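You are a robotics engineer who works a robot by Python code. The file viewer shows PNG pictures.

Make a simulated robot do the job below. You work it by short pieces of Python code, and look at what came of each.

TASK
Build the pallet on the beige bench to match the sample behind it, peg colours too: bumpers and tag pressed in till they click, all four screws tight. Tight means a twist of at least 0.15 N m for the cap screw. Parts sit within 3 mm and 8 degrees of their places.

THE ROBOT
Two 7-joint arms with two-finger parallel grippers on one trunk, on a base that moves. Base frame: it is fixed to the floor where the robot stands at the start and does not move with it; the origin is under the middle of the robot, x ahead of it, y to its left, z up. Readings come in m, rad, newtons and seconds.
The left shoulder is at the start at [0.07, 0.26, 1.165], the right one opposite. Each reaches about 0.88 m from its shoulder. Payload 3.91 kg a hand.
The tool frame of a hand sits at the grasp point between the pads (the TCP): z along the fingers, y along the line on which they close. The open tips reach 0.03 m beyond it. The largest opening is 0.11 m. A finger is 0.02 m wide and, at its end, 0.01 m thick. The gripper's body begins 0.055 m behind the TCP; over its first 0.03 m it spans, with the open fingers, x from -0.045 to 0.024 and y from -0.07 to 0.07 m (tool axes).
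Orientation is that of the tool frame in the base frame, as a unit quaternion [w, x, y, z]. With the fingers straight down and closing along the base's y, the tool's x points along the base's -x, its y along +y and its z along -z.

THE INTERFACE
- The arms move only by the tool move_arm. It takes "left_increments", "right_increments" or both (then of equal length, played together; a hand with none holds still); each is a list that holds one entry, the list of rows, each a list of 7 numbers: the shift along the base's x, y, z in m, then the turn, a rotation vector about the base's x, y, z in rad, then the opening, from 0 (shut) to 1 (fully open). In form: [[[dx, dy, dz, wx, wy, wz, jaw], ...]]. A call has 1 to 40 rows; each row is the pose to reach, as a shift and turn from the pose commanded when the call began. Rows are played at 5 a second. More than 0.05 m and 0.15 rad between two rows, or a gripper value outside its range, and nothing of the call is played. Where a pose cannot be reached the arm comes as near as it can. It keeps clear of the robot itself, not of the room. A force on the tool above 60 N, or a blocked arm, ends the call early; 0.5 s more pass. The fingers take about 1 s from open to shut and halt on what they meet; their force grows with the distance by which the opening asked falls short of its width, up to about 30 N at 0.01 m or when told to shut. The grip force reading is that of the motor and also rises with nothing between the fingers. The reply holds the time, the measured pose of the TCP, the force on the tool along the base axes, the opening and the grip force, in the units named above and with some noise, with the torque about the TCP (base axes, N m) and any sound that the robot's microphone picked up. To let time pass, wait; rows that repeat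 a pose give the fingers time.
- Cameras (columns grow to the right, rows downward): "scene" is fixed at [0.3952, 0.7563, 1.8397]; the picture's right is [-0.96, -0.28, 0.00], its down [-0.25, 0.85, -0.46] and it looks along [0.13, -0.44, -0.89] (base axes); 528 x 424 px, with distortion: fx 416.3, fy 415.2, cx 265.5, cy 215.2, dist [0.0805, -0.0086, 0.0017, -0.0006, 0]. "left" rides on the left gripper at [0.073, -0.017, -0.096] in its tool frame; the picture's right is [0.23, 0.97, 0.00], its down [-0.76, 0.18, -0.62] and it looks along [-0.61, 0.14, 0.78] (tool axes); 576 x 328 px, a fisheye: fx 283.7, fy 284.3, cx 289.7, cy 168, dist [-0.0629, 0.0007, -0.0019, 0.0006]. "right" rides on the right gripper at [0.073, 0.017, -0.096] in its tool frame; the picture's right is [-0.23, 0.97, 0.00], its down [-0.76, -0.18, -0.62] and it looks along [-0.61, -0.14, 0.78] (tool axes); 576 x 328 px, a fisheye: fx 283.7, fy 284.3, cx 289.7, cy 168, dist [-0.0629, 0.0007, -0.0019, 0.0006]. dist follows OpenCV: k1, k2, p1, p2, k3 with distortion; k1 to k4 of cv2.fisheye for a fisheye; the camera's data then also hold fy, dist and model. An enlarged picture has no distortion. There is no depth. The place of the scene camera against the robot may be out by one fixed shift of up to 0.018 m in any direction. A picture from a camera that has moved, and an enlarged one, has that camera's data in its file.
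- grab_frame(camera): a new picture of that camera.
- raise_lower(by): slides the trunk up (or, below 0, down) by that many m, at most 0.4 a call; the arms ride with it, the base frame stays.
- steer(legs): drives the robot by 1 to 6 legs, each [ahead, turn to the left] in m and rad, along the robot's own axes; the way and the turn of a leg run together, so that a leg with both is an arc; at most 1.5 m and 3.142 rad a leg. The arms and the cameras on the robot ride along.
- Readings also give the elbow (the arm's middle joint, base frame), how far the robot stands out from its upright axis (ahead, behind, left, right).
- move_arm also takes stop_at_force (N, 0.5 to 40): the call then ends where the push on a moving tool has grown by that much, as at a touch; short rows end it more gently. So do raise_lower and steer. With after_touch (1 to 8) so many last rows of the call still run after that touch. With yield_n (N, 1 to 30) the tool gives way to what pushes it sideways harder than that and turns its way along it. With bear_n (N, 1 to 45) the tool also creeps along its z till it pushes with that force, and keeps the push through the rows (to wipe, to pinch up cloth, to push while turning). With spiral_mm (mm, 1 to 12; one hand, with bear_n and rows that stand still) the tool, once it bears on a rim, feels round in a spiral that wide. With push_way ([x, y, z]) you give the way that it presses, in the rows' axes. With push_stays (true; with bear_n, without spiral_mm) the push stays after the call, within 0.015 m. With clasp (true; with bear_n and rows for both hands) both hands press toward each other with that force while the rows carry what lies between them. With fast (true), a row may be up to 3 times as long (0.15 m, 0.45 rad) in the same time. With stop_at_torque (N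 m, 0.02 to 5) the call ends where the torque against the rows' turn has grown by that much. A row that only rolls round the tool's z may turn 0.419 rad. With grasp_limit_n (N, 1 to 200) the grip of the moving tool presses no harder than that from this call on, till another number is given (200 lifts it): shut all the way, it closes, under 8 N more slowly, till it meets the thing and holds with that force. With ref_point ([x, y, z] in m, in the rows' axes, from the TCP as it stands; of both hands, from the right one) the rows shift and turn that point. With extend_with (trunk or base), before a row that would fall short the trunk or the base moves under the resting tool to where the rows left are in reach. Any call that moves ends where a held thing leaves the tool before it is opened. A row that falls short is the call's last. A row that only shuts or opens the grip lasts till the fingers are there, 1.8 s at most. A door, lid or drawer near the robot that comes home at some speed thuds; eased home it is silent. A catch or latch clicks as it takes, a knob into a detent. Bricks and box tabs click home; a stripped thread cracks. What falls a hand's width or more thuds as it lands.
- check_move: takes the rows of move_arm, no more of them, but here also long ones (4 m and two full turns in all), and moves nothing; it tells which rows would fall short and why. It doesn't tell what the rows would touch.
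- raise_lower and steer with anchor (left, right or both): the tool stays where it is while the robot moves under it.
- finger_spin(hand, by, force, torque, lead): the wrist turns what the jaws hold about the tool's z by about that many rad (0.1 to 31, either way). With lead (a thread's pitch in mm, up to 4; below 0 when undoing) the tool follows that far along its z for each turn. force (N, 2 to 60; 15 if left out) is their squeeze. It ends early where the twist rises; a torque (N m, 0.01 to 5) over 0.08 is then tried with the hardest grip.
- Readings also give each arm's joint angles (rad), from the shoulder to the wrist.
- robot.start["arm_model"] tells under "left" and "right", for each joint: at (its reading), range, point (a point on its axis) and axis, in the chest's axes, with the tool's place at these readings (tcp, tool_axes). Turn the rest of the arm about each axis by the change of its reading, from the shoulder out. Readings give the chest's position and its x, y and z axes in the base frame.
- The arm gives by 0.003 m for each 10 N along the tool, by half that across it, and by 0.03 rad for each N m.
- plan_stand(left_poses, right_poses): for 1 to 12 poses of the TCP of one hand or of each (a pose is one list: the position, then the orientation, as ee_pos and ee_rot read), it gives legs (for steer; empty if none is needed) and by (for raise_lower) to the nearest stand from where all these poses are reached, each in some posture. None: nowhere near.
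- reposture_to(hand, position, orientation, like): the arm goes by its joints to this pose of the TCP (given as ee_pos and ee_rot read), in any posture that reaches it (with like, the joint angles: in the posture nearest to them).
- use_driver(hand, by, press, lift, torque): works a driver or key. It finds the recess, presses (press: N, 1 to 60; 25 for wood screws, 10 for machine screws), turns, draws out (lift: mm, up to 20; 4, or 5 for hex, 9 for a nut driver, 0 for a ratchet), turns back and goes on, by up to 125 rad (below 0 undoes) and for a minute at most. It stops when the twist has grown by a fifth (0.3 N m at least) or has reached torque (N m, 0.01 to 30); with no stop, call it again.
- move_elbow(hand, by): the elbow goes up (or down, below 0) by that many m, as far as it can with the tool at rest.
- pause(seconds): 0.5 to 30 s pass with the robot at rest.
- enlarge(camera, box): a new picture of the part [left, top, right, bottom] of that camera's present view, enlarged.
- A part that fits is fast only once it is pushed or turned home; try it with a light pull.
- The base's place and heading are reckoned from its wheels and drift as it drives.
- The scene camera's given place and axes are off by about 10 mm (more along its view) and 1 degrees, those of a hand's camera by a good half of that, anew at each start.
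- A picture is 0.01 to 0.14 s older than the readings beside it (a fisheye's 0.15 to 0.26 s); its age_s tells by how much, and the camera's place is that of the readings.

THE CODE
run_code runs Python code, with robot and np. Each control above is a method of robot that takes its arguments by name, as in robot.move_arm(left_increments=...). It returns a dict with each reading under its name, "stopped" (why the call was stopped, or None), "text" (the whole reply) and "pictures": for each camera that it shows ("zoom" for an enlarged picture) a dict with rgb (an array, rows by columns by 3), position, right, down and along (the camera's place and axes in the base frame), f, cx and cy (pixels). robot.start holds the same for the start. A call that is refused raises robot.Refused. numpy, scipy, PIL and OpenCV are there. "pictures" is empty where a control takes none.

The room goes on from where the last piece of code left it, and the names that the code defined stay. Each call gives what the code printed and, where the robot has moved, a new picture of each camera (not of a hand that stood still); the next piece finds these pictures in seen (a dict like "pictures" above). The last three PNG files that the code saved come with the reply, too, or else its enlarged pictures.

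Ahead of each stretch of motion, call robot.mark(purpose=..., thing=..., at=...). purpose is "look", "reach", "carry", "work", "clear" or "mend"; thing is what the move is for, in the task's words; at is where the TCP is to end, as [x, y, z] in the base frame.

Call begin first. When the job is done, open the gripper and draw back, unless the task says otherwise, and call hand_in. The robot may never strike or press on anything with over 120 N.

Request:
begin()

```text
The code runs in /workdir/runs/start0.
time: 0.0
left_ee_pos: [0.3899, 0.4997, 1.1446]
left_ee_rot: [0.0, 0.0, 1.0, 0.0]
left_contact_force: [-0.7, -0.3, -0.5]
left_torque: [0.0, 0.02, 0.01]
left_finger_gap: 0.1101
left_finger_force: 0.0
left_joint angles: [-0.159, 2.316, 0.258, 1.911, -1.316, 0.696, 2.166]
left_elbow: [0.1411, 0.5307, 1.4208]
right_ee_pos: [0.3155, 0.033, 1.1525]
right_ee_rot: [0.0, -0.001, 1.0, 0.0]
right_contact_force: [0.4, 0.8, -0.6]
right_torque: [0.0, -0.03, 0.01]
right_finger_gap: 0.1101
right_finger_force: 0.0
right_joint angles: [2.321, -0.033, -1.438, 1.969, -1.309, 0.717, -2.559]
right_elbow: [0.3429, -0.2164, 1.4284]
trunk travel left (down, up): [-0.675, 0.265]
robot x, y, heading: [-0.0043, -0.0016, -0.006]
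stands out: [0.443, 0.284, 0.616, 0.323]
chest position: [0.0004, 0.0, 1.1648]
chest axes: [[1.0, 0.0, -0.0001], [0.0, 1.0, -0.0002], [0.0001, 0.0002, 1.0]]
at 0 s; pictures: scene, right, left
```

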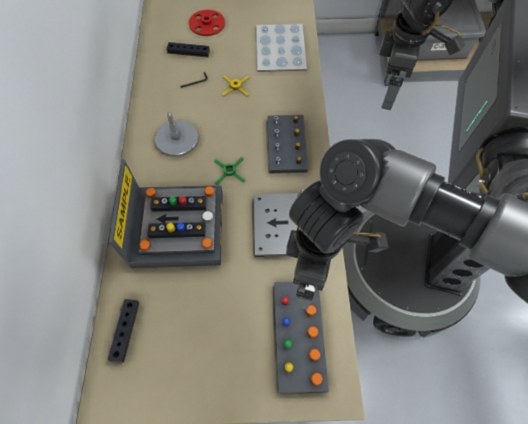

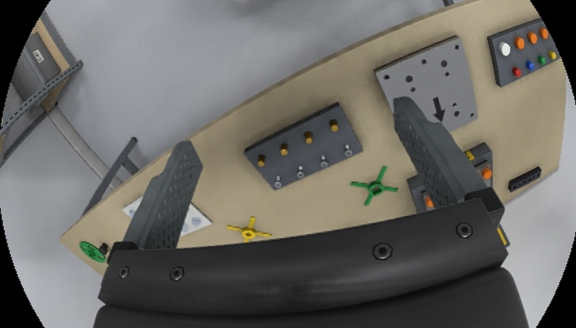

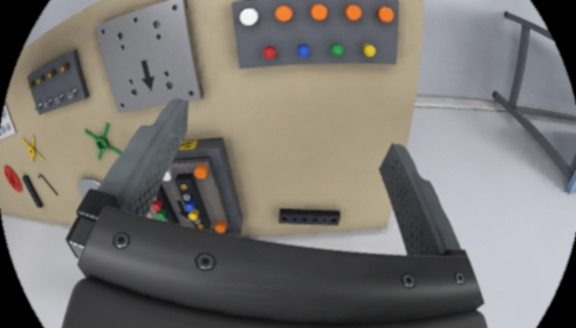

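```python
import json
from PIL import Image
print({k:(v if k!='pictures' else None) for k,v in robot.start.items() if k not in ('text',)})
for c,p in robot.start['pictures'].items():
    print(c,{k:v for k,v in p.items() if k!='rgb'})
def save(p,name):
    Image.fromarray(p['rgb']).save(name)
z1=robot.enlarge(camera='scene',box=[105,160,235,275]); save(z1['pictures']['zoom'],'z1.png')
z2=robot.enlarge(camera='scene',box=[235,100,335,185]); save(z2['pictures']['zoom'],'z2.png')
z3=robot.enlarge(camera='scene',box=[145,0,325,120]); save(z3['pictures']['zoom'],'z3.png')
print(z1['text'], {k:v for k,v in z1['pictures']['zoom'].items() if k!='rgb'}, z1['pictures']['zoom']['rgb'].shape)
```

```text
{'stopped': None, 'time': 0.0, 'left_ee_pos': [0.3899, 0.4997, 1.1446], 'left_ee_rot': [0.0, 0.0, 1.0, 0.0], 'left_contact_force': [-0.7, -0.3, -0.5], 'left_torque': [0.0, 0.02, 0.01], 'left_finger_gap': 0.1101, 'left_finger_force': 0.0, 'left_joint angles': [-0.159, 2.316, 0.258, 1.911, -1.316, 0.696, 2.166], 'left_elbow': [0.1411, 0.5307, 1.4208], 'right_ee_pos': [0.3155, 0.033, 1.1525], 'right_ee_rot': [0.0, -0.001, 1.0, 0.0], 'right_contact_force': [0.4, 0.8, -0.6], 'right_torque': [0.0, -0.03, 0.01], 'right_finger_gap': 0.1101, 'right_finger_force': 0.0, 'right_joint angles': [2.321, -0.033, -1.438, 1.969, -1.309, 0.717, -2.559], 'right_elbow': [0.3429, -0.2164, 1.4284], 'trunk travel left (down, up)': [-0.675, 0.265], 'robot x, y, heading': [-0.0043, -0.0016, -0.006], 'stands out': [0.443, 0.284, 0.616, 0.323], 'chest position': [0.0004, 0.0, 1.1648], 'chest axes': [[1.0, 0.0, -0.0001], [0.0, 1.0, -0.0002], [0.0001, 0.0002, 1.0]], 'pictures': None, 'arm_model': {'left': {'at': [-0.15917, 2.3157, 0.25779, 1.91183, -1.31528, 0.69621, 2.16665], 'range': [[-1.15192, 2.96706], [-0.40143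, 2.56563], [-2.56563, 2.56563], [0.03491, 2.51327], [-1.46608, 1.46608], [-2.00713, 2.00713], [-3.00197, 3.00197]], 'point': [[0.0699, 0.1875, 0.0001], [0.0699, 0.2599, 0.0001], [0.082, 0.3433, 0.0761], [0.141, 0.5326, 0.2545], [0.3613, 0.4575, 0.2294], [0.3892, 0.4986, 0.1699], [0.3892, 0.4987, 0.1149]], 'axis': [[0.0, -1.0, -0.0002], [0.9874, 0.0, -0.1584], [-0.1073, -0.735, -0.6695], [0.1392, 0.6556, -0.7421], [-0.4305, -0.6348, -0.6416], [-0.8277, 0.5612, 0.0], [-0.0002, -0.0004, 1.0]], 'slides': [False, False, False, False, False, False, False], 'tcp': [0.3893, 0.4987, -0.0201], 'tool_axes': [[-1.0, -0.0001, -0.0002], [-0.0001, 1.0, 0.0004], [0.0002, 0.0004, -1.0]]}, 'right': {'at': [2.32146, -0.03281, -1.43745, 1.96821, -1.30935, 0.7175, -2.55935], 'range': [[-1.15192, 2.96706], [-0.40143, 2.56563], [-2.56563, 2.56563], [0.03491, 2.51327], [-1.46608, 1.46608], [-2.00713, 2.00713], [-3.00197, 3.00197]], 'point': [[0.0699, -0.1881, 0.0], [0.0699, -0.2604, 0.0], [0.1528, -0.2567, 0.0774], [0.3428, -0.2174, 0.2604], [0.2722, 0.0045, 0.2356], [0.3148, 0.0325, 0.1772], [0.3148, 0.0325, 0.1222]], 'axis': [[0.0, -1.0, -0.0002], [0.6822, 0.0002, -0.7312], [0.7308, 0.0326, 0.6819], [-0.673, -0.1331, 0.7276], [0.6295, 0.4135, 0.6578], [-0.5492, 0.8357, 0.0002], [0.0003, 0.0004, -1.0]], 'slides': [False, False, False, False, False, False, False], 'tcp': [0.3149, 0.0326, -0.0128], 'tool_axes': [[-1.0, 0.0008, -0.0003], [0.0008, 1.0, 0.0004], [0.0003, 0.0004, -1.0]]}}}
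scene {'position': array([0.3952, 0.7563, 1.8397]), 'right': array([-0.9606, -0.278 ,  0.    ]), 'down': array([-0.2472,  0.8539, -0.4579]), 'along': array([ 0.1273, -0.4399, -0.889 ]), 'f': 416.3, 'cx': 265.5, 'cy': 215.2, 'fy': 415.2, 'dist': array([ 0.0805, -0.0086,  0.0017, -0.0006,  0.    ]), 'model': 'radial', 'age_s': 0.094}
right {'position': array([0.2429, 0.0501, 1.2491]), 'right': array([2.278e-01, 9.738e-01, 4.000e-04]), 'down': array([ 0.7615, -0.1784,  0.623 ]), 'along': array([ 0.6068, -0.1416, -0.7821]), 'f': 283.7, 'cx': 289.7, 'cy': 168.0, 'fy': 284.3, 'dist': array([-0.0629,  0.0007, -0.0019,  0.0006]), 'model': 'fisheye', 'age_s': 0.228}
left {'position': array([0.3171, 0.4834, 1.2403]), 'right': array([-0.2261,  0.9741,  0.0011]), 'down': array([0.7625, 0.1763, 0.6225]), 'along': array([ 0.6062,  0.1416, -0.7826]), 'f': 283.7, 'cx': 289.7, 'cy': 168.0, 'fy': 284.3, 'dist': array([-0.0629,  0.0007, -0.0019,  0.0006]), 'model': 'fisheye', 'age_s': 0.23}
3.69 times; it has an f, cx and cy of its own {'position': array([0.3952, 0.7563, 1.8397]), 'right': array([-0.9606, -0.278 ,  0.    ]), 'down': array([-0.2472,  0.8539, -0.4579]), 'along': array([ 0.1273, -0.4399, -0.889 ]), 'f': 1536.8, 'cx': 612.7, 'cy': 204.0, 'age_s': 0.094} (425, 528, 3)
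at 0 s; pictures: z1.png, z2.png, z3.png
```

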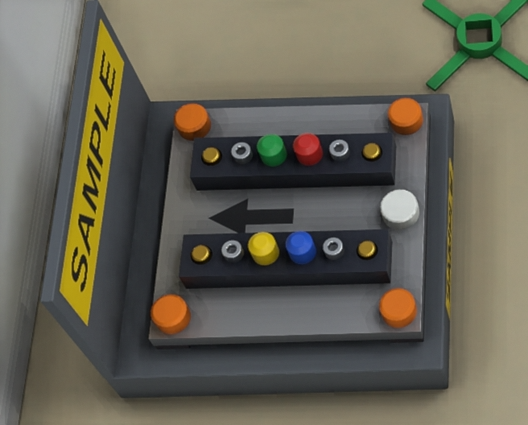

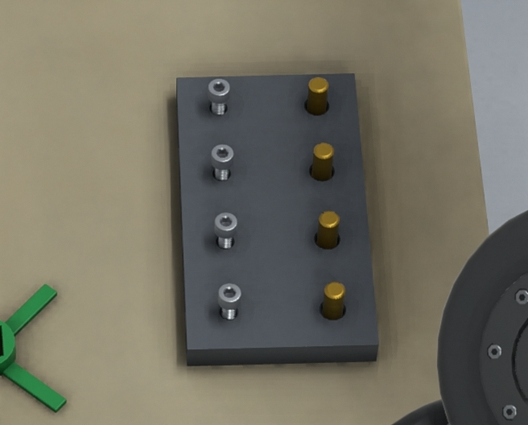

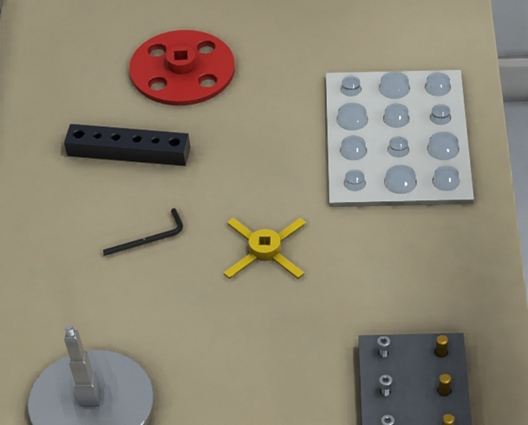

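```python
def zoom(cam,box,name):
    z=robot.enlarge(camera=cam,box=box); p=z['pictures']['zoom']; save(p,name); return p
a=zoom('scene',[135,180,223,255],'z1.png')
b=zoom('left',[85,0,215,120],'z2.png')
c=zoom('left',[225,0,405,80],'z3.png')
for p in (a,b,c): print(p['rgb'].shape,p['f'],p['cx'],p['cy'],p['along'])
```

```text
(425, 528, 3) 2357.2 750.3 199.4 [ 0.1273 -0.4399 -0.889 ]
(576, 576, 3) 627.5 747.8 649.4 [ 0.6062  0.1416 -0.7826]
(576, 576, 3) 725.2 198.6 679.4 [ 0.6062  0.1416 -0.7826]
at 0 s; pictures: z1.png, z2.png, z3.png
```

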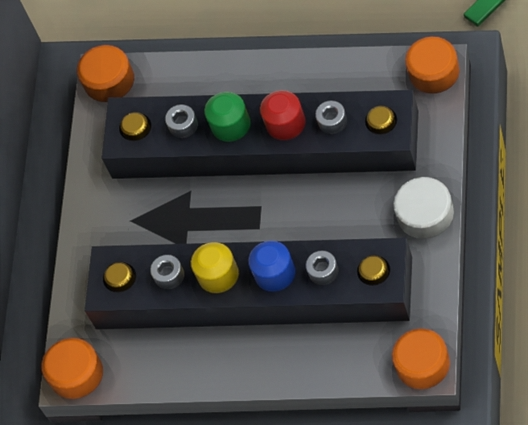

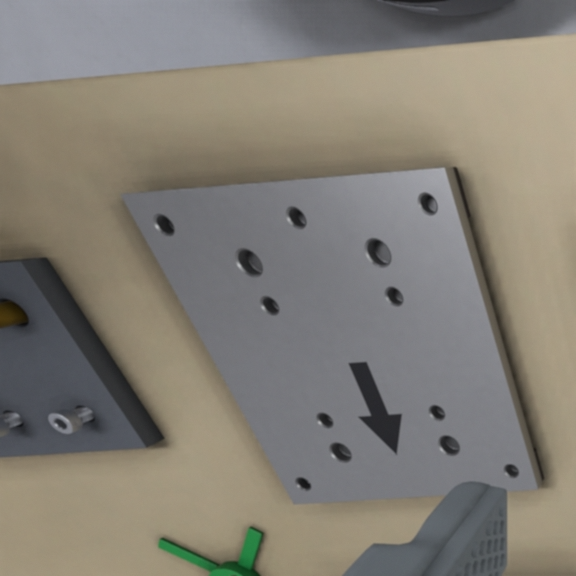

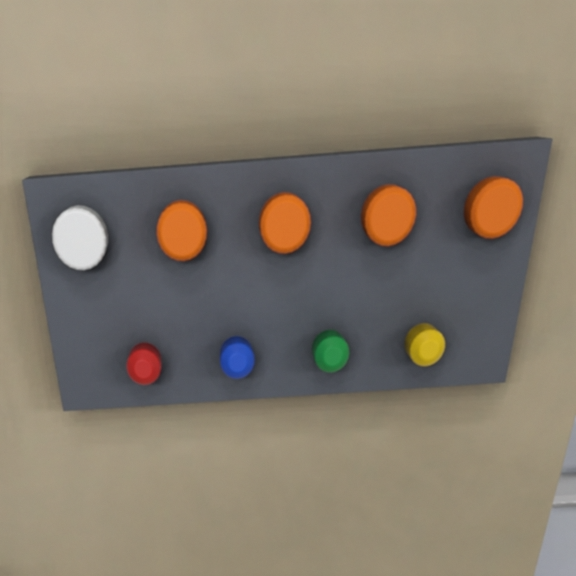

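```python
import cv2, pickle
from scipy.spatial.transform import Rotation as Rot
from scipy.optimize import least_squares
def camR(p): return np.array([p['right'],p['down'],p['along']],float).T  # cam->base
def ray_c(p,uv):
    u,v=uv; fy=p.get('fy',p['f'])
    x=(u-p['cx'])/p['f']; y=(v-p['cy'])/fy
    m=p.get('model')
    if m=='fisheye':
        td=np.hypot(x,y); th=td; k=p['dist']
        for _ in range(20):
            th=td/(1+k[0]*th**2+k[1]*th**4+k[2]*th**6+k[3]*th**8)
        s=np.sin(th)/max(td,1e-12); return np.array([x*s,y*s,np.cos(th)])
    if m=='radial':
        K=np.array([[p['f'],0,p['cx']],[0,fy,p['cy']],[0,0,1]])
        x,y=cv2.undistortPoints(np.array([[[u,v]]],float),K,np.array(p['dist']))[0,0]
    d=np.array([x,y,1.]); return d/np.linalg.norm(d)
def ray(p,uv): return np.array(p['position'],float), camR(p)@ray_c(p,uv)
def onz(p,uv,z):
    o,d=ray(p,uv); return o+d*(z-o[2])/d[2]
def tri(obs):
    A=np.zeros((3,3)); b=np.zeros(3)
    rs=[ray(p,uv) for p,uv in obs]
    for o,d in rs:
        M=np.eye(3)-np.outer(d,d); A+=M; b+=M@o
    X=np.linalg.solve(A,b)
    return X,[float(np.linalg.norm(np.cross(X-o,d))) for o,d in rs]
np.set_printoptions(precision=4,suppress=True,linewidth=160)
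Lplate=b; Ltray=c; Ssample=a
Rplate=zoom('right',[365,25,490,135],'z1.png')
Rscrew=zoom('right',[240,95,370,195],'z2.png')
Splate=zoom('scene',[240,185,328,265],'z3.png')
for p in (Rplate,Rscrew,Splate): print(p['rgb'].shape,p['f'],p['cx'],p['cy'],p['along'])
```

```text
(576, 576, 3) 733.9 -201.6 608.8 [ 0.6068 -0.1416 -0.7821]
(576, 576, 3) 1192.5 217.1 392.0 [ 0.6068 -0.1416 -0.7821]
(425, 528, 3) 2207.8 166.0 160.6 [ 0.1273 -0.4399 -0.889 ]
at 0 s; pictures: z1.png, z2.png, z3.png
```

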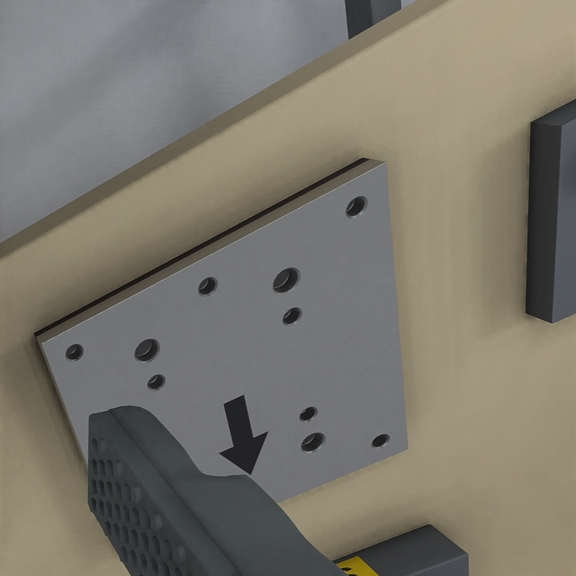

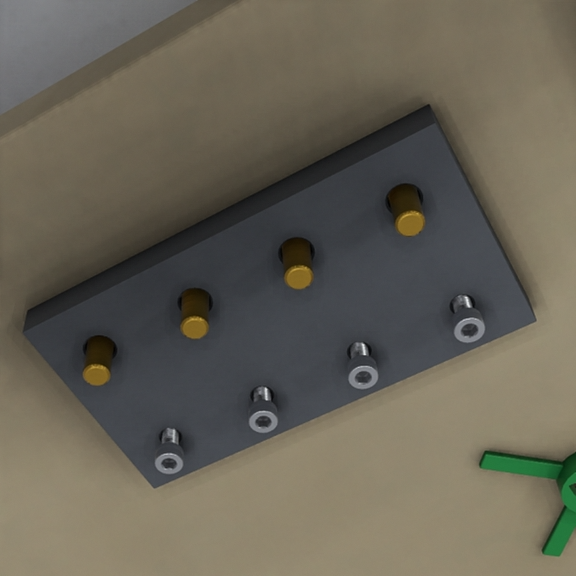

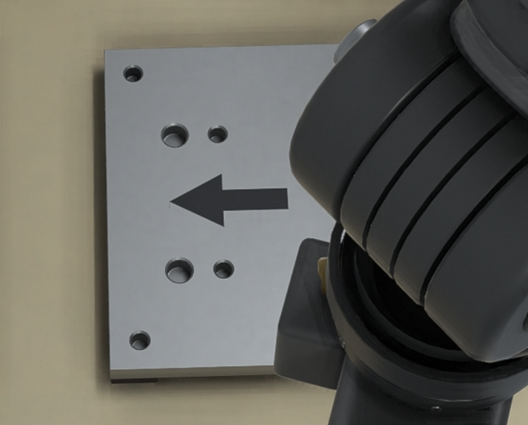

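```python
HL=dict(bNR=(164,224),tag=(296,217),bNL=(428,203),dNR=(249,262),dNL=(378,252),sNR=(269,305),sNL=(394,296),sFR=(324,420),sFL=(437,412),dFR=(341,451),dFL=(449,444),bFR=(302,484),bFL=(511,470))
HR=dict(bNR=(74,352),tag=(207,285),bNL=(356,206),dNR=(147,349),dNL=(286,279),sNR=(156,381),sNL=(291,315),sFL=(308,413),dFL=(313,441),bFL=(380,440))
HS=dict(bFR=(133,74),bFL=(139,340),dFR=(174,135),dFL=(179,270),sFR=(217,134),sFL=(223,269))
for k in HL:
    obs=[(Lplate,HL[k])]
    if k in HR: print(k,'LR',*tri(obs+[(Rplate,HR[k])]))
    if k in HS: print(k,'LS',*tri(obs+[(Splate,HS[k])]))
```

```text
bNR LR [0.4239 0.1735 0.819 ] [0.002065422848093103, 0.0020650345364701802]
tag LR [0.4034 0.2456 0.8182] [0.001543175306385864, 0.0015429153602031702]
bNL LR [0.3803 0.3175 0.8177] [0.0015098446848181416, 0.0015097775009558954]
dNR LR [0.4324 0.2151 0.8188] [0.0015573300868137276, 0.0015570562780972395]
dNL LR [0.4104 0.2879 0.818 ] [0.001295581625286906, 0.0012954838648888503]
sNR LR [0.4535 0.2213 0.8191] [0.001506776992844039, 0.0015065921471229488]
sNL LR [0.4318 0.2941 0.8178] [0.0012726190773423482, 0.0012725905688880095]
sFR LS [0.5218 0.23   0.8097] [0.005377740754819806, 0.00537772185691926]
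sFL LR [0.4964 0.3143 0.8187] [0.0013598895974744835, 0.0013599508737184248]
sFL LS [0.4953 0.3099 0.8216] [0.005616435576938696, 0.005616467107387431]
dFR LS [0.5435 0.2361 0.8076] [0.005670087219821479, 0.0056700873656890145]
dFL LR [0.5169 0.3207 0.819 ] [0.001450532616710195, 0.0014505868879151603]
dFL LS [0.5167 0.3156 0.8198] [0.00550776285135885, 0.005507789073613885]
bFR LS [0.5749 0.2062 0.8089] [0.004702468096278476, 0.004702385911567432]
bFL LR [0.5261 0.3619 0.819 ] [0.001236312315491314, 0.001236289599405872]
bFL LS [0.5242 0.3589 0.8244] [0.004852690174331799, 0.004852698891365717]
at 0 s; pictures: none, as the robot has not moved
```

```python
S0=robot.start['pictures']['scene']; L0=robot.start['pictures']['left']; R0=robot.start['pictures']['right']
for k in HL: print(k,onz(Lplate,HL[k],0.818), onz(Rplate,HR[k],0.818) if k in HR else None)
for n,uv,z in [('railA',(188,48),0.82),('railB',(124,330),0.82),('key',(195,80),0.80),('sample',(178,218),0.84),('spindle',(176,138),0.81),('greenstar',(229,170),0.81),('ystar',(236,85),0.81),('bench NL',(363,421),0.8),('bench FL',(76,423),0.8),('bench near',(320,60),0.8),('bench far',(137,60),0.8)]:
    print(n,onz(S0,uv,z))
SrailA=zoom('scene',[145,14,233,84],'z1.png')
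SrailB=zoom('scene',[80,294,168,366],'z2.png')
Stray=zoom('scene',[255,275,345,400],'z3.png')
```

```text
bNR [0.4221 0.1737 0.818 ] [0.4265 0.1736 0.818 ]
tag [0.4019 0.2461 0.818 ] [0.4051 0.2456 0.818 ]
bNL [0.3788 0.318  0.818 ] [0.3817 0.3172 0.818 ]
dNR [0.4311 0.2152 0.818 ] [0.4345 0.2153 0.818 ]
dNL [0.4091 0.2883 0.818 ] [0.4118 0.2878 0.818 ]
sNR [0.4523 0.2212 0.818 ] [0.4557 0.2217 0.818 ]
sNL [0.4304 0.2946 0.818 ] [0.433 0.294 0.818]
sFR [0.5177 0.2408 0.818 ] None
sFL [0.4952 0.3144 0.818 ] [0.4984 0.3148 0.818 ]
dFR [0.5376 0.2483 0.818 ] None
dFL [0.5158 0.3208 0.818 ] [0.5192 0.3216 0.818 ]
bFR [0.5693 0.2173 0.818 ] None
bFL [0.5252 0.3619 0.818 ] [0.5282 0.3629 0.818 ]
railA [ 0.9747 -0.2941  0.82  ]
railB [0.7789 0.6408 0.82  ]
key [ 0.9116 -0.182   0.8   ]
sample [0.7614 0.3349 0.84  ]
spindle [0.8795 0.067  0.81  ]
greenstar [0.6876 0.1325 0.81  ]
ystar [ 0.7702 -0.1907  0.81  ]
bench NL [0.1965 0.6716 0.8   ]
bench FL [0.7981 0.8449 0.8   ]
bench near [ 0.5314 -0.388   0.8   ]
bench far [ 1.1307 -0.2101  0.8   ]
at 0 s; pictures: z1.png, z2.png, z3.png
```

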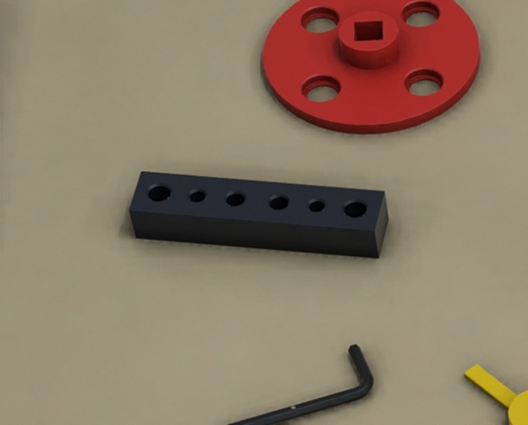

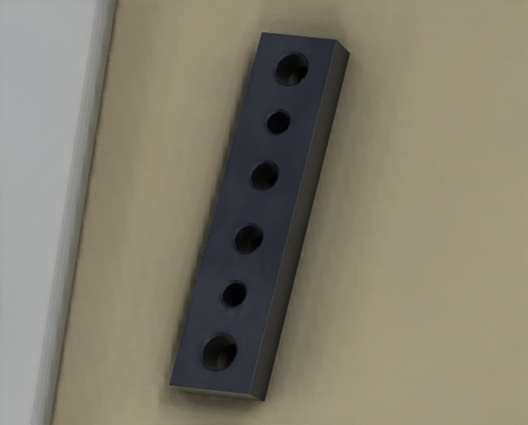

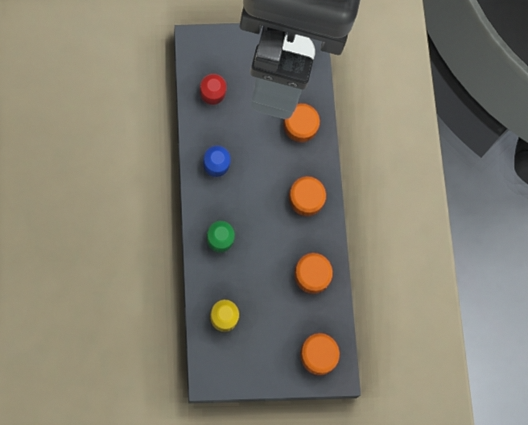

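```python
Sb=zoom('scene',[300,150,528,350],'z1.png')
Rb=zoom('right',[0,0,300,280],'z2.png')
Lb=zoom('left',[330,0,576,260],'z3.png')
def Rdown(yaw,lean=0,roll=0):
    # yaw: heading of the hand's forward direction (camera sits behind); lean>0 tips the fingers forward
    R0_=Rot.from_quat([0,1,0,0])
    return Rot.from_euler('z',yaw)*Rot.from_euler('y',-lean)*Rot.from_euler('x',roll)*R0_
def q(R): x,y,z,w=R.as_quat(); return [float(w),float(x),float(y),float(z)]
def Rq(qq): return Rot.from_quat([qq[1],qq[2],qq[3],qq[0]])
print(Rdown(0,0.3).as_matrix())
A1=onz(SrailA,(159,192),0.82);A2=onz(SrailA,(355,208),0.82);print(A1,A2,np.linalg.norm(A1-A2),np.degrees(np.arctan2(*(A1-A2)[1::-1])))
B1=onz(SrailB,(292,69),0.82);B2=onz(SrailB,(219,352),0.82);print(B1,B2,np.linalg.norm(B1-B2),np.degrees(np.arctan2(*(B1-B2)[1::-1])))
pA=list((A1+A2)/2)+q(Rdown(np.arctan2(*(A1-A2)[1::-1])))
pB=list((B1+B2)/2)+q(Rdown(np.arctan2(*(B2-B1)[1::-1])))
pP=[0.475,0.267,0.83]+q(Rdown(0.3))
for kw in (dict(right_poses=[pA]),dict(left_poses=[pB]),dict(right_poses=[pA,pP]),dict(right_poses=[pA,pP],left_poses=[pB,pP])):
    try: print(robot.plan_stand(**kw))
    except Exception as e: print(e)
```

```text
[[-0.9553  0.      0.2955]
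 [ 0.      1.      0.    ]
 [-0.2955  0.     -0.9553]]
[ 1.0329 -0.2883  0.82  ] [ 0.9207 -0.3073  0.82  ] 0.1137478751413482 9.608877399468266
[0.7923 0.583  0.82  ] [0.7724 0.6954 0.82  ] 0.11412237132293616 -79.95649678485024
{'stopped': None, 'text': 'legs: [[0.375, 0.0]]\nby: 0.0', 'legs': [[0.375, 0.0]], 'by': 0.0, 'pictures': {}}
{'stopped': None, 'text': 'legs: [[0.0, 0.244], [0.3092, 0.0], [0.0, -0.244]]\nby: 0.0', 'legs': [[0.0, 0.244], [0.3092, 0.0], [0.0, -0.244]], 'by': 0.0, 'pictures': {}}
{'stopped': None, 'text': 'legs: [[0.0, 0.244], [0.3092, 0.0], [0.0, 0.279]]\nby: 0.0', 'legs': [[0.0, 0.244], [0.3092, 0.0], [0.0, 0.279]], 'by': 0.0, 'pictures': {}}
{'stopped': None, 'text': 'legs: [[0.0, 0.38], [0.4039, 0.0], [0.0, -0.119]]\nby: 0.2', 'legs': [[0.0, 0.38], [0.4039, 0.0], [0.0, -0.119]], 'by': 0.2, 'pictures': {}}
at 0 s; pictures: scene, z1.png, z2.png, z3.png
```

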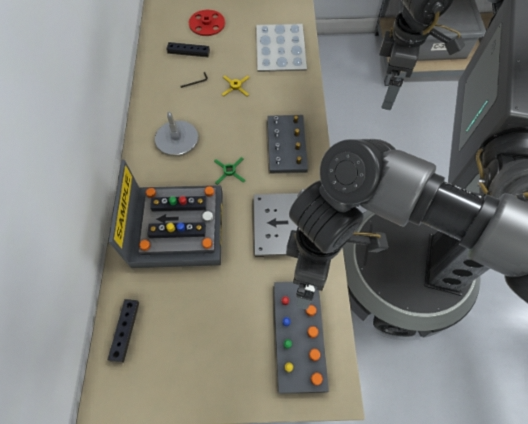

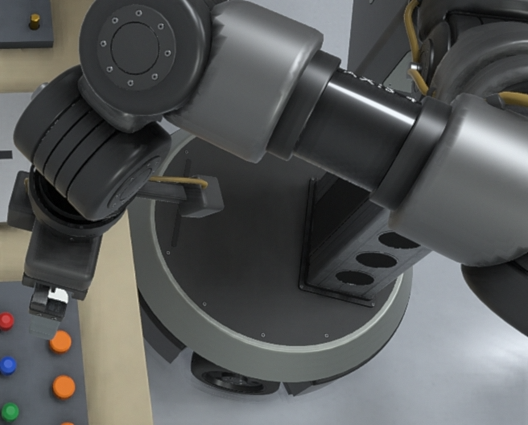

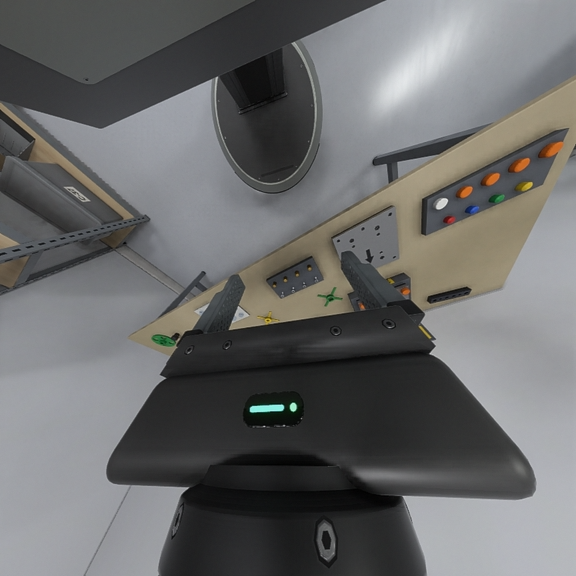

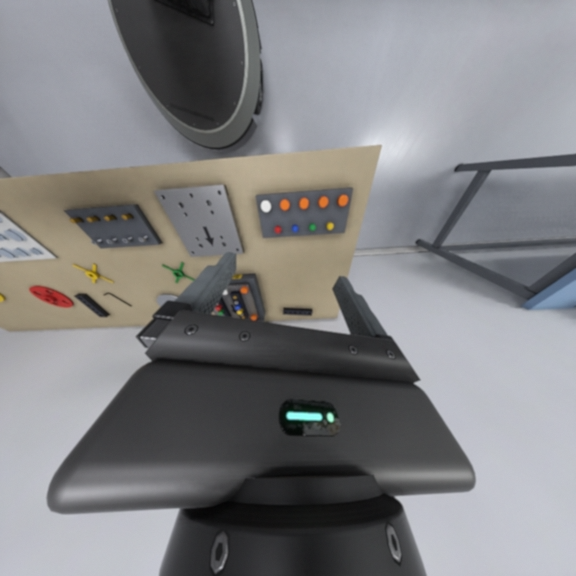

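```python
St=zoom('scene',[380,0,528,200],'z1.png')
Lt=zoom('left',[0,0,288,200],'z2.png')
for p in (Rb,Lb,St,Lt): print(p['f'],p['cx'],p['cy'])
AM=robot.start['arm_model']
def fk(side,qv,pts=False):
    m=AM[side]; R=np.eye(3); t=np.zeros(3); P=[];AX=[]
    for i in range(7):
        a=np.array(m['axis'][i]); a=a/np.linalg.norm(a); p=np.array(m['point'][i])
        P.append(R@p+t); AX.append(R@a)
        Ri=Rot.from_rotvec(a*(qv[i]-m['at'][i])).as_matrix()
        t=R@(p-Ri@p)+t; R=R@Ri
    T=R@np.array(m['tcp'])+t; Rt=R@np.array(m['tool_axes']).T
    return (T,Rt,np.array(P),np.array(AX)) if pts else (T,Rt)
def ik(side,p,R,q0=None,w=0.01):
    m=AM[side]; rg=np.array(m['range']); q0=np.array(m['at'] if q0 is None else q0)
    q0=np.clip(q0,rg[:,0]+0.031,rg[:,1]-0.031)
    def f(x,w):
        T,Rt=fk(side,x); return np.r_[T-p,0.2*Rot.from_matrix(Rt@R.T).as_rotvec(),w*(x-q0)]
    s=least_squares(f,q0,bounds=(rg[:,0]+0.03,rg[:,1]-0.03),args=(w,))
    s=least_squares(f,s.x,bounds=(rg[:,0]+0.03,rg[:,1]-0.03),args=(1e-4,))
    return s.x,np.linalg.norm(f(s.x,0))
for s in ('left','right'):
    print(fk(s,np.zeros(7),True))
```

```text
134.3 287.8 287.8
134.3 287.8 287.8
902.8 -45.5 457.6
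243.2 521.4 521.4
(array([ 0.07  ,  0.26  , -0.8778]), array([[-1.    , -0.0001,  0.0001],
       [-0.0001,  1.    ,  0.0001],
       [-0.0001,  0.0001, -1.    ]]), array([[ 0.0699,  0.1875,  0.0001],
       [ 0.0699,  0.2599,  0.0001],
       [ 0.0698,  0.2599, -0.1134],
       [ 0.1009,  0.2601, -0.3783],
       [ 0.0699,  0.26  , -0.6103],
       [ 0.07  ,  0.2601, -0.6878],
       [ 0.0699,  0.26  , -0.7428]]), array([[ 0.    , -1.    , -0.0002],
       [ 1.    , -0.    ,  0.0001],
       [-0.    , -0.0002,  1.    ],
       [ 0.    , -1.    , -0.0002],
       [ 1.    , -0.    ,  0.0002],
       [ 0.0001, -1.    , -0.0001],
       [-0.0001, -0.0001,  1.    ]]))
(array([ 0.0701, -0.2602, -0.878 ]), array([[-1.    ,  0.0001,  0.0001],
       [ 0.0001,  1.    ,  0.0001],
       [-0.0001,  0.0001, -1.    ]]), array([[ 0.0699, -0.1881,  0.    ],
       [ 0.0699, -0.2604, -0.    ],
       [ 0.07  , -0.2604, -0.1135],
       [ 0.101 , -0.2604, -0.3784],
       [ 0.07  , -0.2603, -0.6105],
       [ 0.07  , -0.2603, -0.688 ],
       [ 0.0701, -0.2603, -0.743 ]]), array([[ 0.    , -1.    , -0.0002],
       [-1.    ,  0.0001, -0.0001],
       [ 0.0001,  0.0001, -1.    ],
       [-0.0001, -1.    , -0.0001],
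       [-1.    ,  0.0001, -0.0002],
       [-0.0001, -1.    , -0.0001],
       [ 0.0001,  0.0001, -1.    ]]))
at 0 s; pictures: z1.png, z2.png
```

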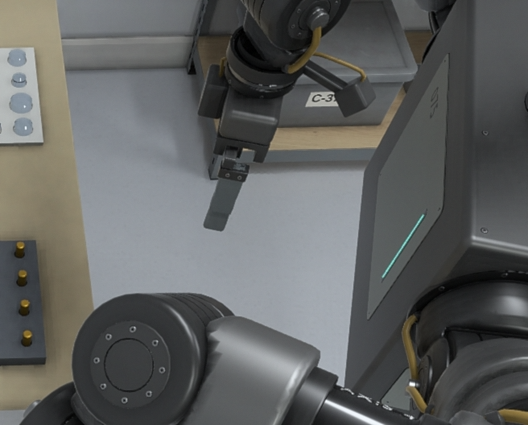

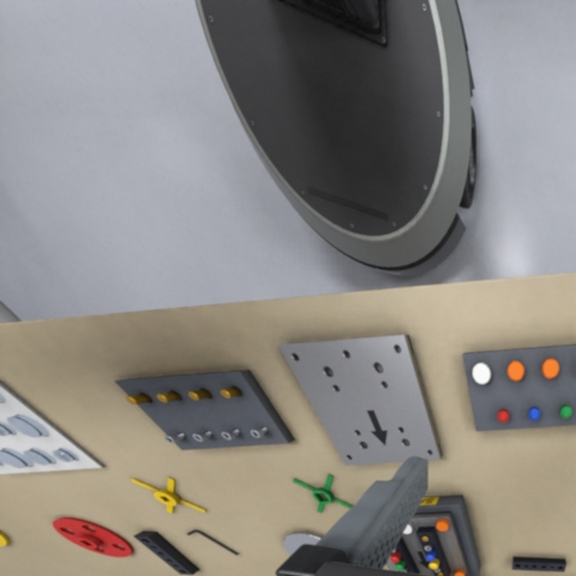

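```python
print(tri([(Rb,(103,127)),(St,(365,175))]), tri([(Rb,(88,78)),(St,(381,176))]))
print(tri([(Rb,(103,127)),(St,(345,385))]))
for z in (1.1,1.0,0.95,0.9,0.85): print(z,onz(Rb,(103,127),z),onz(Rb,(0,103),z))
Sscrew=zoom('scene',[243,105,331,180],'z1.png')
Lscrew=zoom('left',[20,40,100,120],'z2.png')
Rtray=zoom('right',[480,10,570,100],'z3.png')
```

```text
(array([ 0.1566, -0.1178,  1.0525]), [0.006679215093016727, 0.006679444787532976]) (array([ 0.153 , -0.0729,  1.0934]), [0.008031754297277665, 0.008032145288263784])
(array([0.567 , 0.9265, 2.1932]), [0.10235982384339619, 0.10236519694320713])
1.1 [ 0.1826 -0.0736  1.1   ] [ 0.1584 -0.1302  1.1   ]
1.0 [ 0.1421 -0.1565  1.    ] [ 0.1018 -0.251   1.    ]
0.95 [ 0.1219 -0.198   0.95  ] [ 0.0735 -0.3115  0.95  ]
0.9 [ 0.1017 -0.2395  0.9   ] [ 0.0451 -0.3719  0.9   ]
0.85 [ 0.0814 -0.281   0.85  ] [ 0.0168 -0.4324  0.85  ]
at 0 s; pictures: z1.png, z2.png, z3.png
```

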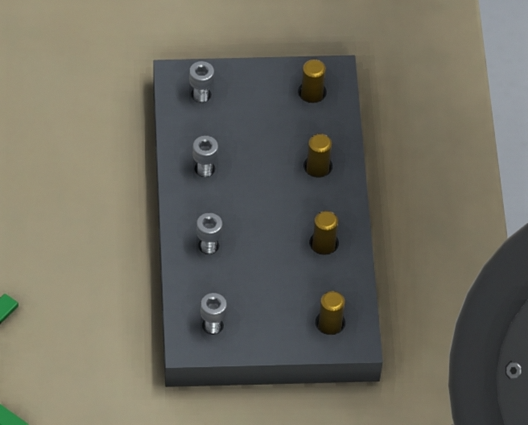

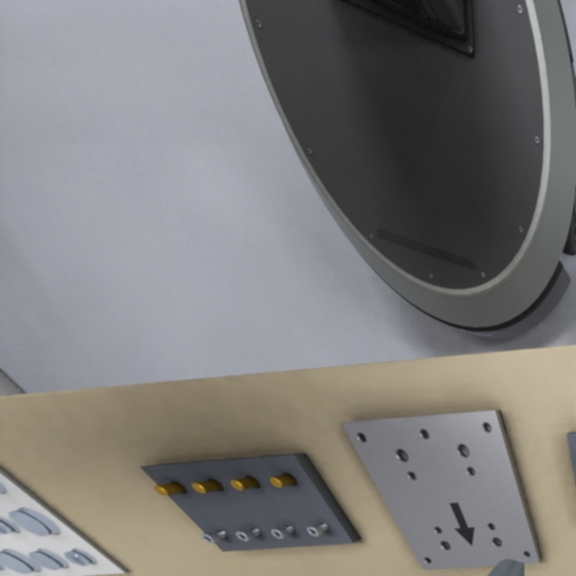

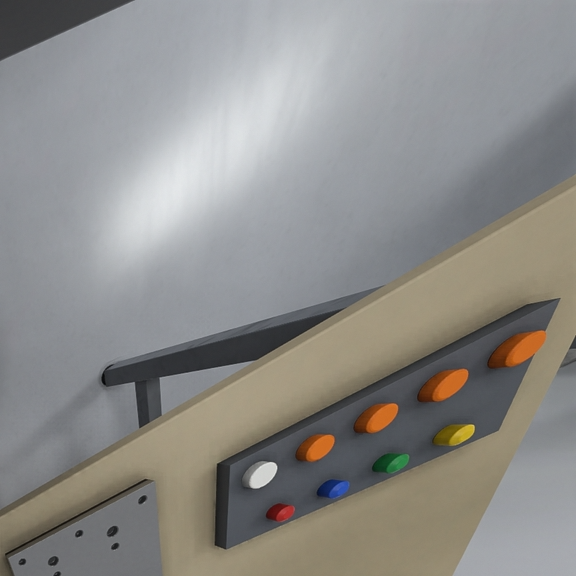

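```python
Rf1=zoom('right',[125,130,225,230],'z1.png')
Rf2=zoom('right',[375,85,475,185],'z2.png')
def cam_tool(p,pos,quat):
    R=Rq(quat).as_matrix(); return R.T@(np.array(p['position'])-pos), R.T@camR(p)
print(cam_tool(R0,robot.start['right_ee_pos'],robot.start['right_ee_rot']))
print(cam_tool(L0,robot.start['left_ee_pos'],robot.start['left_ee_rot']))
def proj(p,X):
    c=(np.atleast_2d(X)-np.array(p['position']))@camR(p)
    return np.c_[p['f']*c[:,0]/c[:,2]+p['cx'],p['f']*c[:,1]/c[:,2]+p['cy']]
Rr=Rq(robot.start['right_ee_rot']).as_matrix(); pr=np.array(robot.start['right_ee_pos'])
for P,sg in ((Rf1,-1),(Rf2,1)):
    pts=np.array([[x,sg*y,z] for z in (0.03,0) for y in (0.055,0.065) for x in (-0.01,0.01)])
    print(np.c_[pts,proj(P,pts@Rr.T+pr)])
```

```text
(array([ 0.0726,  0.0172, -0.0966]), array([[-0.2297, -0.7611, -0.6065],
       [ 0.9733, -0.1799, -0.1428],
       [-0.0004, -0.623 ,  0.7821]]))
(array([ 0.0728, -0.0163, -0.0957]), array([[ 0.2261, -0.7625, -0.6062],
       [ 0.9741,  0.1763,  0.1416],
       [-0.0011, -0.6225,  0.7826]]))
[[ -0.01    -0.055    0.03   463.3047 199.4391]
 [  0.01    -0.055    0.03   390.7797  67.6836]
 [ -0.01    -0.065    0.03   390.9083 213.698 ]
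 [  0.01    -0.065    0.03   313.1743  84.371 ]
 [ -0.01    -0.055    0.     393.5344 367.9562]
 [  0.01    -0.055    0.     300.4304 227.7428]
 [ -0.01    -0.065    0.     309.4982 382.8986]
 [  0.01    -0.065    0.     209.3167 245.7313]]
[[ -0.01     0.055    0.03    82.6596 278.3096]
 [  0.01     0.055    0.03    83.5319 134.6836]
 [ -0.01     0.065    0.03   162.3305 262.6179]
 [  0.01     0.065    0.03   170.6384 115.9532]
 [ -0.01     0.055    0.     166.0672 415.4454]
 [  0.01     0.055    0.     176.4878 256.035 ]
 [ -0.01     0.065    0.     262.4746 398.3033]
 [  0.01     0.065    0.     283.9972 234.8095]]
at 0 s; pictures: z1.png, z2.png
```

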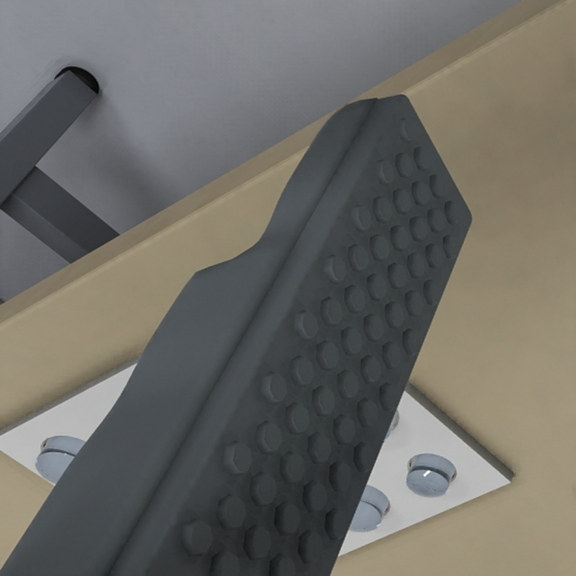

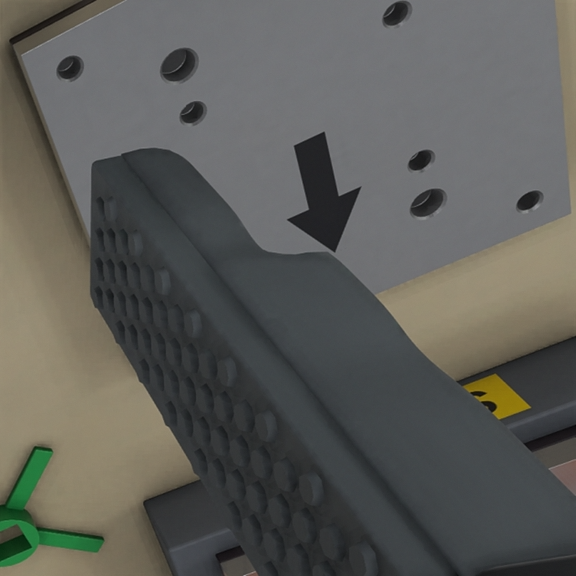

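```python
Lf1=zoom('left',[110,90,210,190],'z1.png')
Lf2=zoom('left',[360,135,460,235],'z2.png')
LrailB=zoom('left',[262,170,358,266],'z3.png')
Rl=Rq(robot.start['left_ee_rot']).as_matrix(); pl=np.array(robot.start['left_ee_pos'])
for P,sg in ((Lf1,-1),(Lf2,1)):
    pts=np.array([[x,sg*y,z] for z in (0.03,) for y in (0.055,0.065) for x in (-0.01,0.01)])
    print(P['f'],P['position'],P['right']); print(np.c_[pts,proj(P,pts@Rl.T+pl)])
print(robot.grab_frame(camera='left').keys())
```

```text
1145.4 [0.3171 0.4834 1.2403] [-0.2261  0.9741  0.0011]
[[ -0.01    -0.055    0.03   456.2632 255.5027]
 [  0.01    -0.055    0.03   453.9001 105.8696]
 [ -0.01    -0.065    0.03   372.9824 239.4938]
 [  0.01    -0.065    0.03   362.7993  86.7269]]
1217.5 [0.3171 0.4834 1.2403] [-0.2261  0.9741  0.0011]
[[ -0.01     0.055    0.03    78.6345 178.2857]
 [  0.01     0.055    0.03   148.3262  49.968 ]
 [ -0.01     0.065    0.03   149.287  191.8671]
 [  0.01     0.065    0.03   224.1012  65.8903]]
dict_keys(['stopped', 'text', 'taken', 'pictures'])
at 0 s; pictures: z1.png, z2.png, z3.png
```

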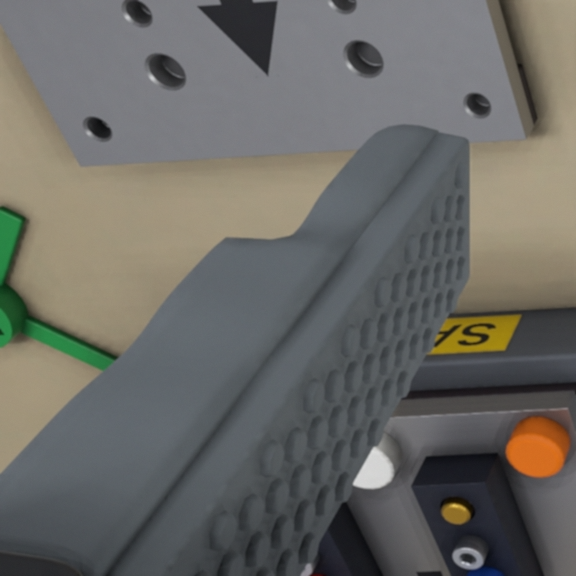

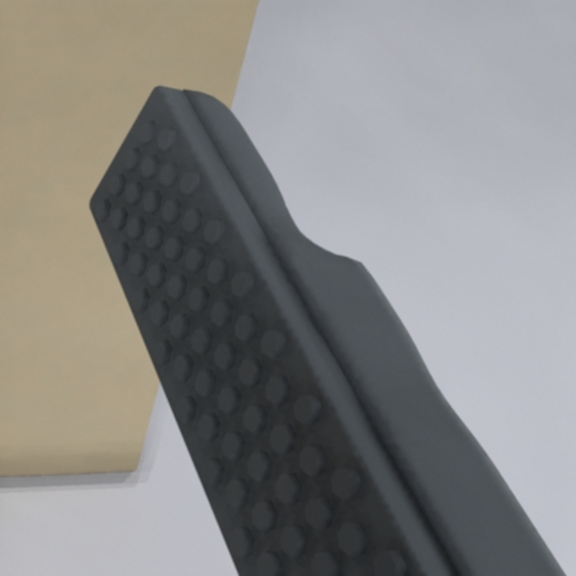

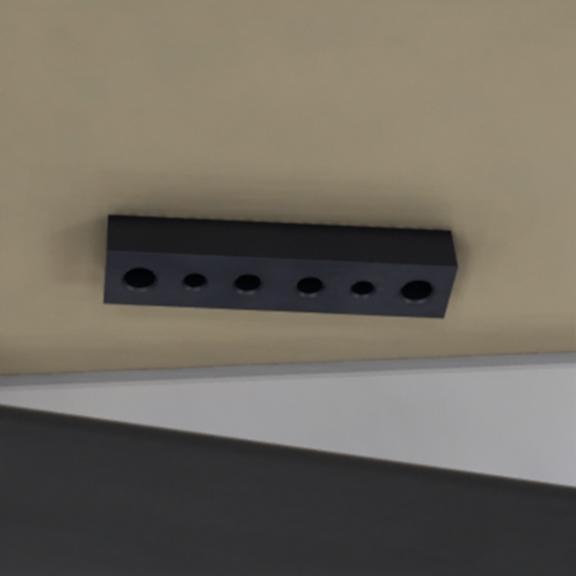

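```python
from scipy.ndimage import map_coordinates, gaussian_filter
from PIL import ImageDraw
DELTA={'left':np.zeros(6),'right':np.zeros(6),'scene':np.zeros(6)}
def corr(p,d=None):
    d=DELTA[p['cam']] if d is None else d
    R=camR(p); U,_,Vt=np.linalg.svd(R); R=U@Vt
    o=np.array(p['position'])+R@d[:3]; R2=R@Rot.from_rotvec(d[3:]).as_matrix()
    n=dict(p); n.update(position=o,right=R2[:,0],down=R2[:,1],along=R2[:,2]); return n
def zoom(cam,box,name=None):
    z=robot.enlarge(camera=cam,box=[int(round(v)) for v in box]); p=z['pictures']['zoom']; p['cam']=cam
    if name: save(p,name)
    return p
for p in (Lplate,Ltray,Lf1,Lf2,LrailB,Lscrew,Lt,Lb,L0): p['cam']='left'
for p in (Rplate,Rscrew,Rf1,Rf2,Rtray,Rb,R0): p['cam']='right'
for p in (Splate,Sscrew,Stray,SrailA,SrailB,Ssample,S0): p['cam']='scene'
def samp(img,uv):
    return np.stack([map_coordinates(img[...,k],[uv[...,1],uv[...,0]],order=1,mode='nearest') for k in range(3)],-1)
def fitcirc(p,C,r,rin=0.6,rout=1.5,thr=9,mode='outer',it=3,ang=None,sig=0.8):
    # p: (corrected) pinhole picture; fits a level circle at height C[2]
    img=gaussian_filter(p['rgb'].astype(float),(sig,sig,0)); C=np.array(C,float)
    th=np.linspace(0,2*np.pi,90,endpoint=False) if ang is None else ang
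    for _ in range(it):
        rs=np.linspace(rin*r,rout*r,120)
        X=C+np.stack([np.outer(np.cos(th),rs),np.outer(np.sin(th),rs),np.zeros((len(th),len(rs)))],-1)
        uv=proj(p,X.reshape(-1,3)).reshape(len(th),len(rs),2); V=samp(img,uv)
        pts=[]
        for i in range(len(th)):
            v=V[i]; L=np.linalg.norm(uv[i,-1]-uv[i,0])/119
            g=np.linalg.norm(np.gradient(v,axis=0),axis=1)/L
            g=gaussian_filter(g,0.5/L)
            pk=[j for j in range(2,118) if g[j]>=g[j-1] and g[j]>g[j+1] and g[j]>thr*0.4]
            if not pk: continue
            j={'outer':pk[-1],'inner':pk[0],'max':max(pk,key=lambda j:g[j])}[mode]
            pts.append(X[i,j,:2])
        pts=np.array(pts)
        if len(pts)<12: return None
        px=np.linalg.norm(C-p['position'])/p['f']
        s=least_squares(lambda x:np.linalg.norm(pts-x[:2],axis=1)-x[2],[C[0],C[1],r],loss='cauchy',f_scale=0.4*px,x_scale=1e-3)
        C[:2]=s.x[:2]; r=s.x[2]
    return dict(C=C,r=r,uv=proj(p,C)[0],mad=np.median(np.abs(s.fun)),pts=pts)
def draw(p,circs=(),pts=(),name='o.png',sc=2,crop=None):
    im=Image.fromarray(p['rgb']).resize((p['rgb'].shape[1]*sc,p['rgb'].shape[0]*sc),Image.BICUBIC); d=ImageDraw.Draw(im)
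    th=np.linspace(0,2*np.pi,40,endpoint=False)
    for C,r in circs:
        for u,v in (proj(p,np.array(C)+r*np.c_[np.cos(th),np.sin(th),0*th])+0.5)*sc: d.ellipse([u-0.7,v-0.7,u+0.7,v+0.7],fill=(255,0,255))
    for X in pts:
        u,v=(proj(p,X)[0]+0.5)*sc; d.line([u-5,v,u+5,v],fill=(0,255,255)); d.line([u,v-5,u,v+5],fill=(0,255,255))
    if crop: im=im.crop([c*sc for c in crop])
    if name: im.save(name)
    return im
OBS=[]
def hr(k): return 0.006 if k[0]=='d' else 0.0043
for P,H,nm in ((Lplate,HL,'z1.png'),(Rplate,HR,'z2.png'),(Splate,HS,'z3.png')):
    cs=[]
    for k,uv in H.items():
        f=fitcirc(P,onz(P,uv,0.818),hr(k)); cs.append((f['C'],f['r'])); print(P['cam'],k,f['C'],round(f['r']*1e3,2),round(f['mad']*1e3,2))
        OBS.append((P,k,f['uv']))
    draw(P,cs,name=nm)
```

```text
left bNR [0.4221 0.1742 0.818 ] 4.26 0.13
left tag [0.402  0.2468 0.818 ] 4.43 0.21
left bNL [0.379  0.3184 0.818 ] 4.61 0.13
left dNR [0.4312 0.2158 0.818 ] 6.47 0.15
left dNL [0.4092 0.2888 0.818 ] 6.55 0.14
left sNR [0.4523 0.2222 0.818 ] 4.39 0.14
left sNL [0.4304 0.295  0.818 ] 4.64 0.16
left sFR [0.5176 0.2411 0.818 ] 4.88 0.07
left sFL [0.4952 0.3148 0.818 ] 4.43 0.17
left dFR [0.5383 0.2481 0.818 ] 6.48 0.23
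left dFL [0.5164 0.3209 0.818 ] 6.61 0.11
left bFR [0.569  0.2179 0.818 ] 4.74 0.09
left bFL [0.5253 0.3623 0.818 ] 4.58 0.13
right bNR [0.4266 0.1736 0.818 ] 5.0 0.08
right tag [0.4052 0.2456 0.818 ] 4.57 0.14
right bNL [0.3822 0.3173 0.818 ] 5.18 0.04
right dNR [0.4347 0.2149 0.818 ] 6.54 0.15
right dNL [0.4121 0.2876 0.818 ] 6.5 0.15
right sNR [0.4559 0.2216 0.818 ] 4.6 0.16
right sNL [0.4332 0.294  0.818 ] 4.5 0.16
right sFL [0.4984 0.3144 0.818 ] 4.41 0.17
right dFL [0.5195 0.3209 0.818 ] 6.39 0.19
right bFL [0.5282 0.3626 0.818 ] 4.37 0.21
scene bFR [0.5731 0.2054 0.818 ] 5.16 0.07
scene bFL [0.5263 0.3513 0.818 ] 5.24 0.07
scene dFR [0.5416 0.2351 0.818 ] 7.3 0.12
scene dFL [0.5178 0.309  0.818 ] 7.32 0.06
scene sFR [0.5202 0.2281 0.818 ] 5.23 0.08
scene sFL [0.4965 0.302  0.818 ] 5.25 0.08
at 0 s; pictures: z1.png, z2.png, z3.png
```

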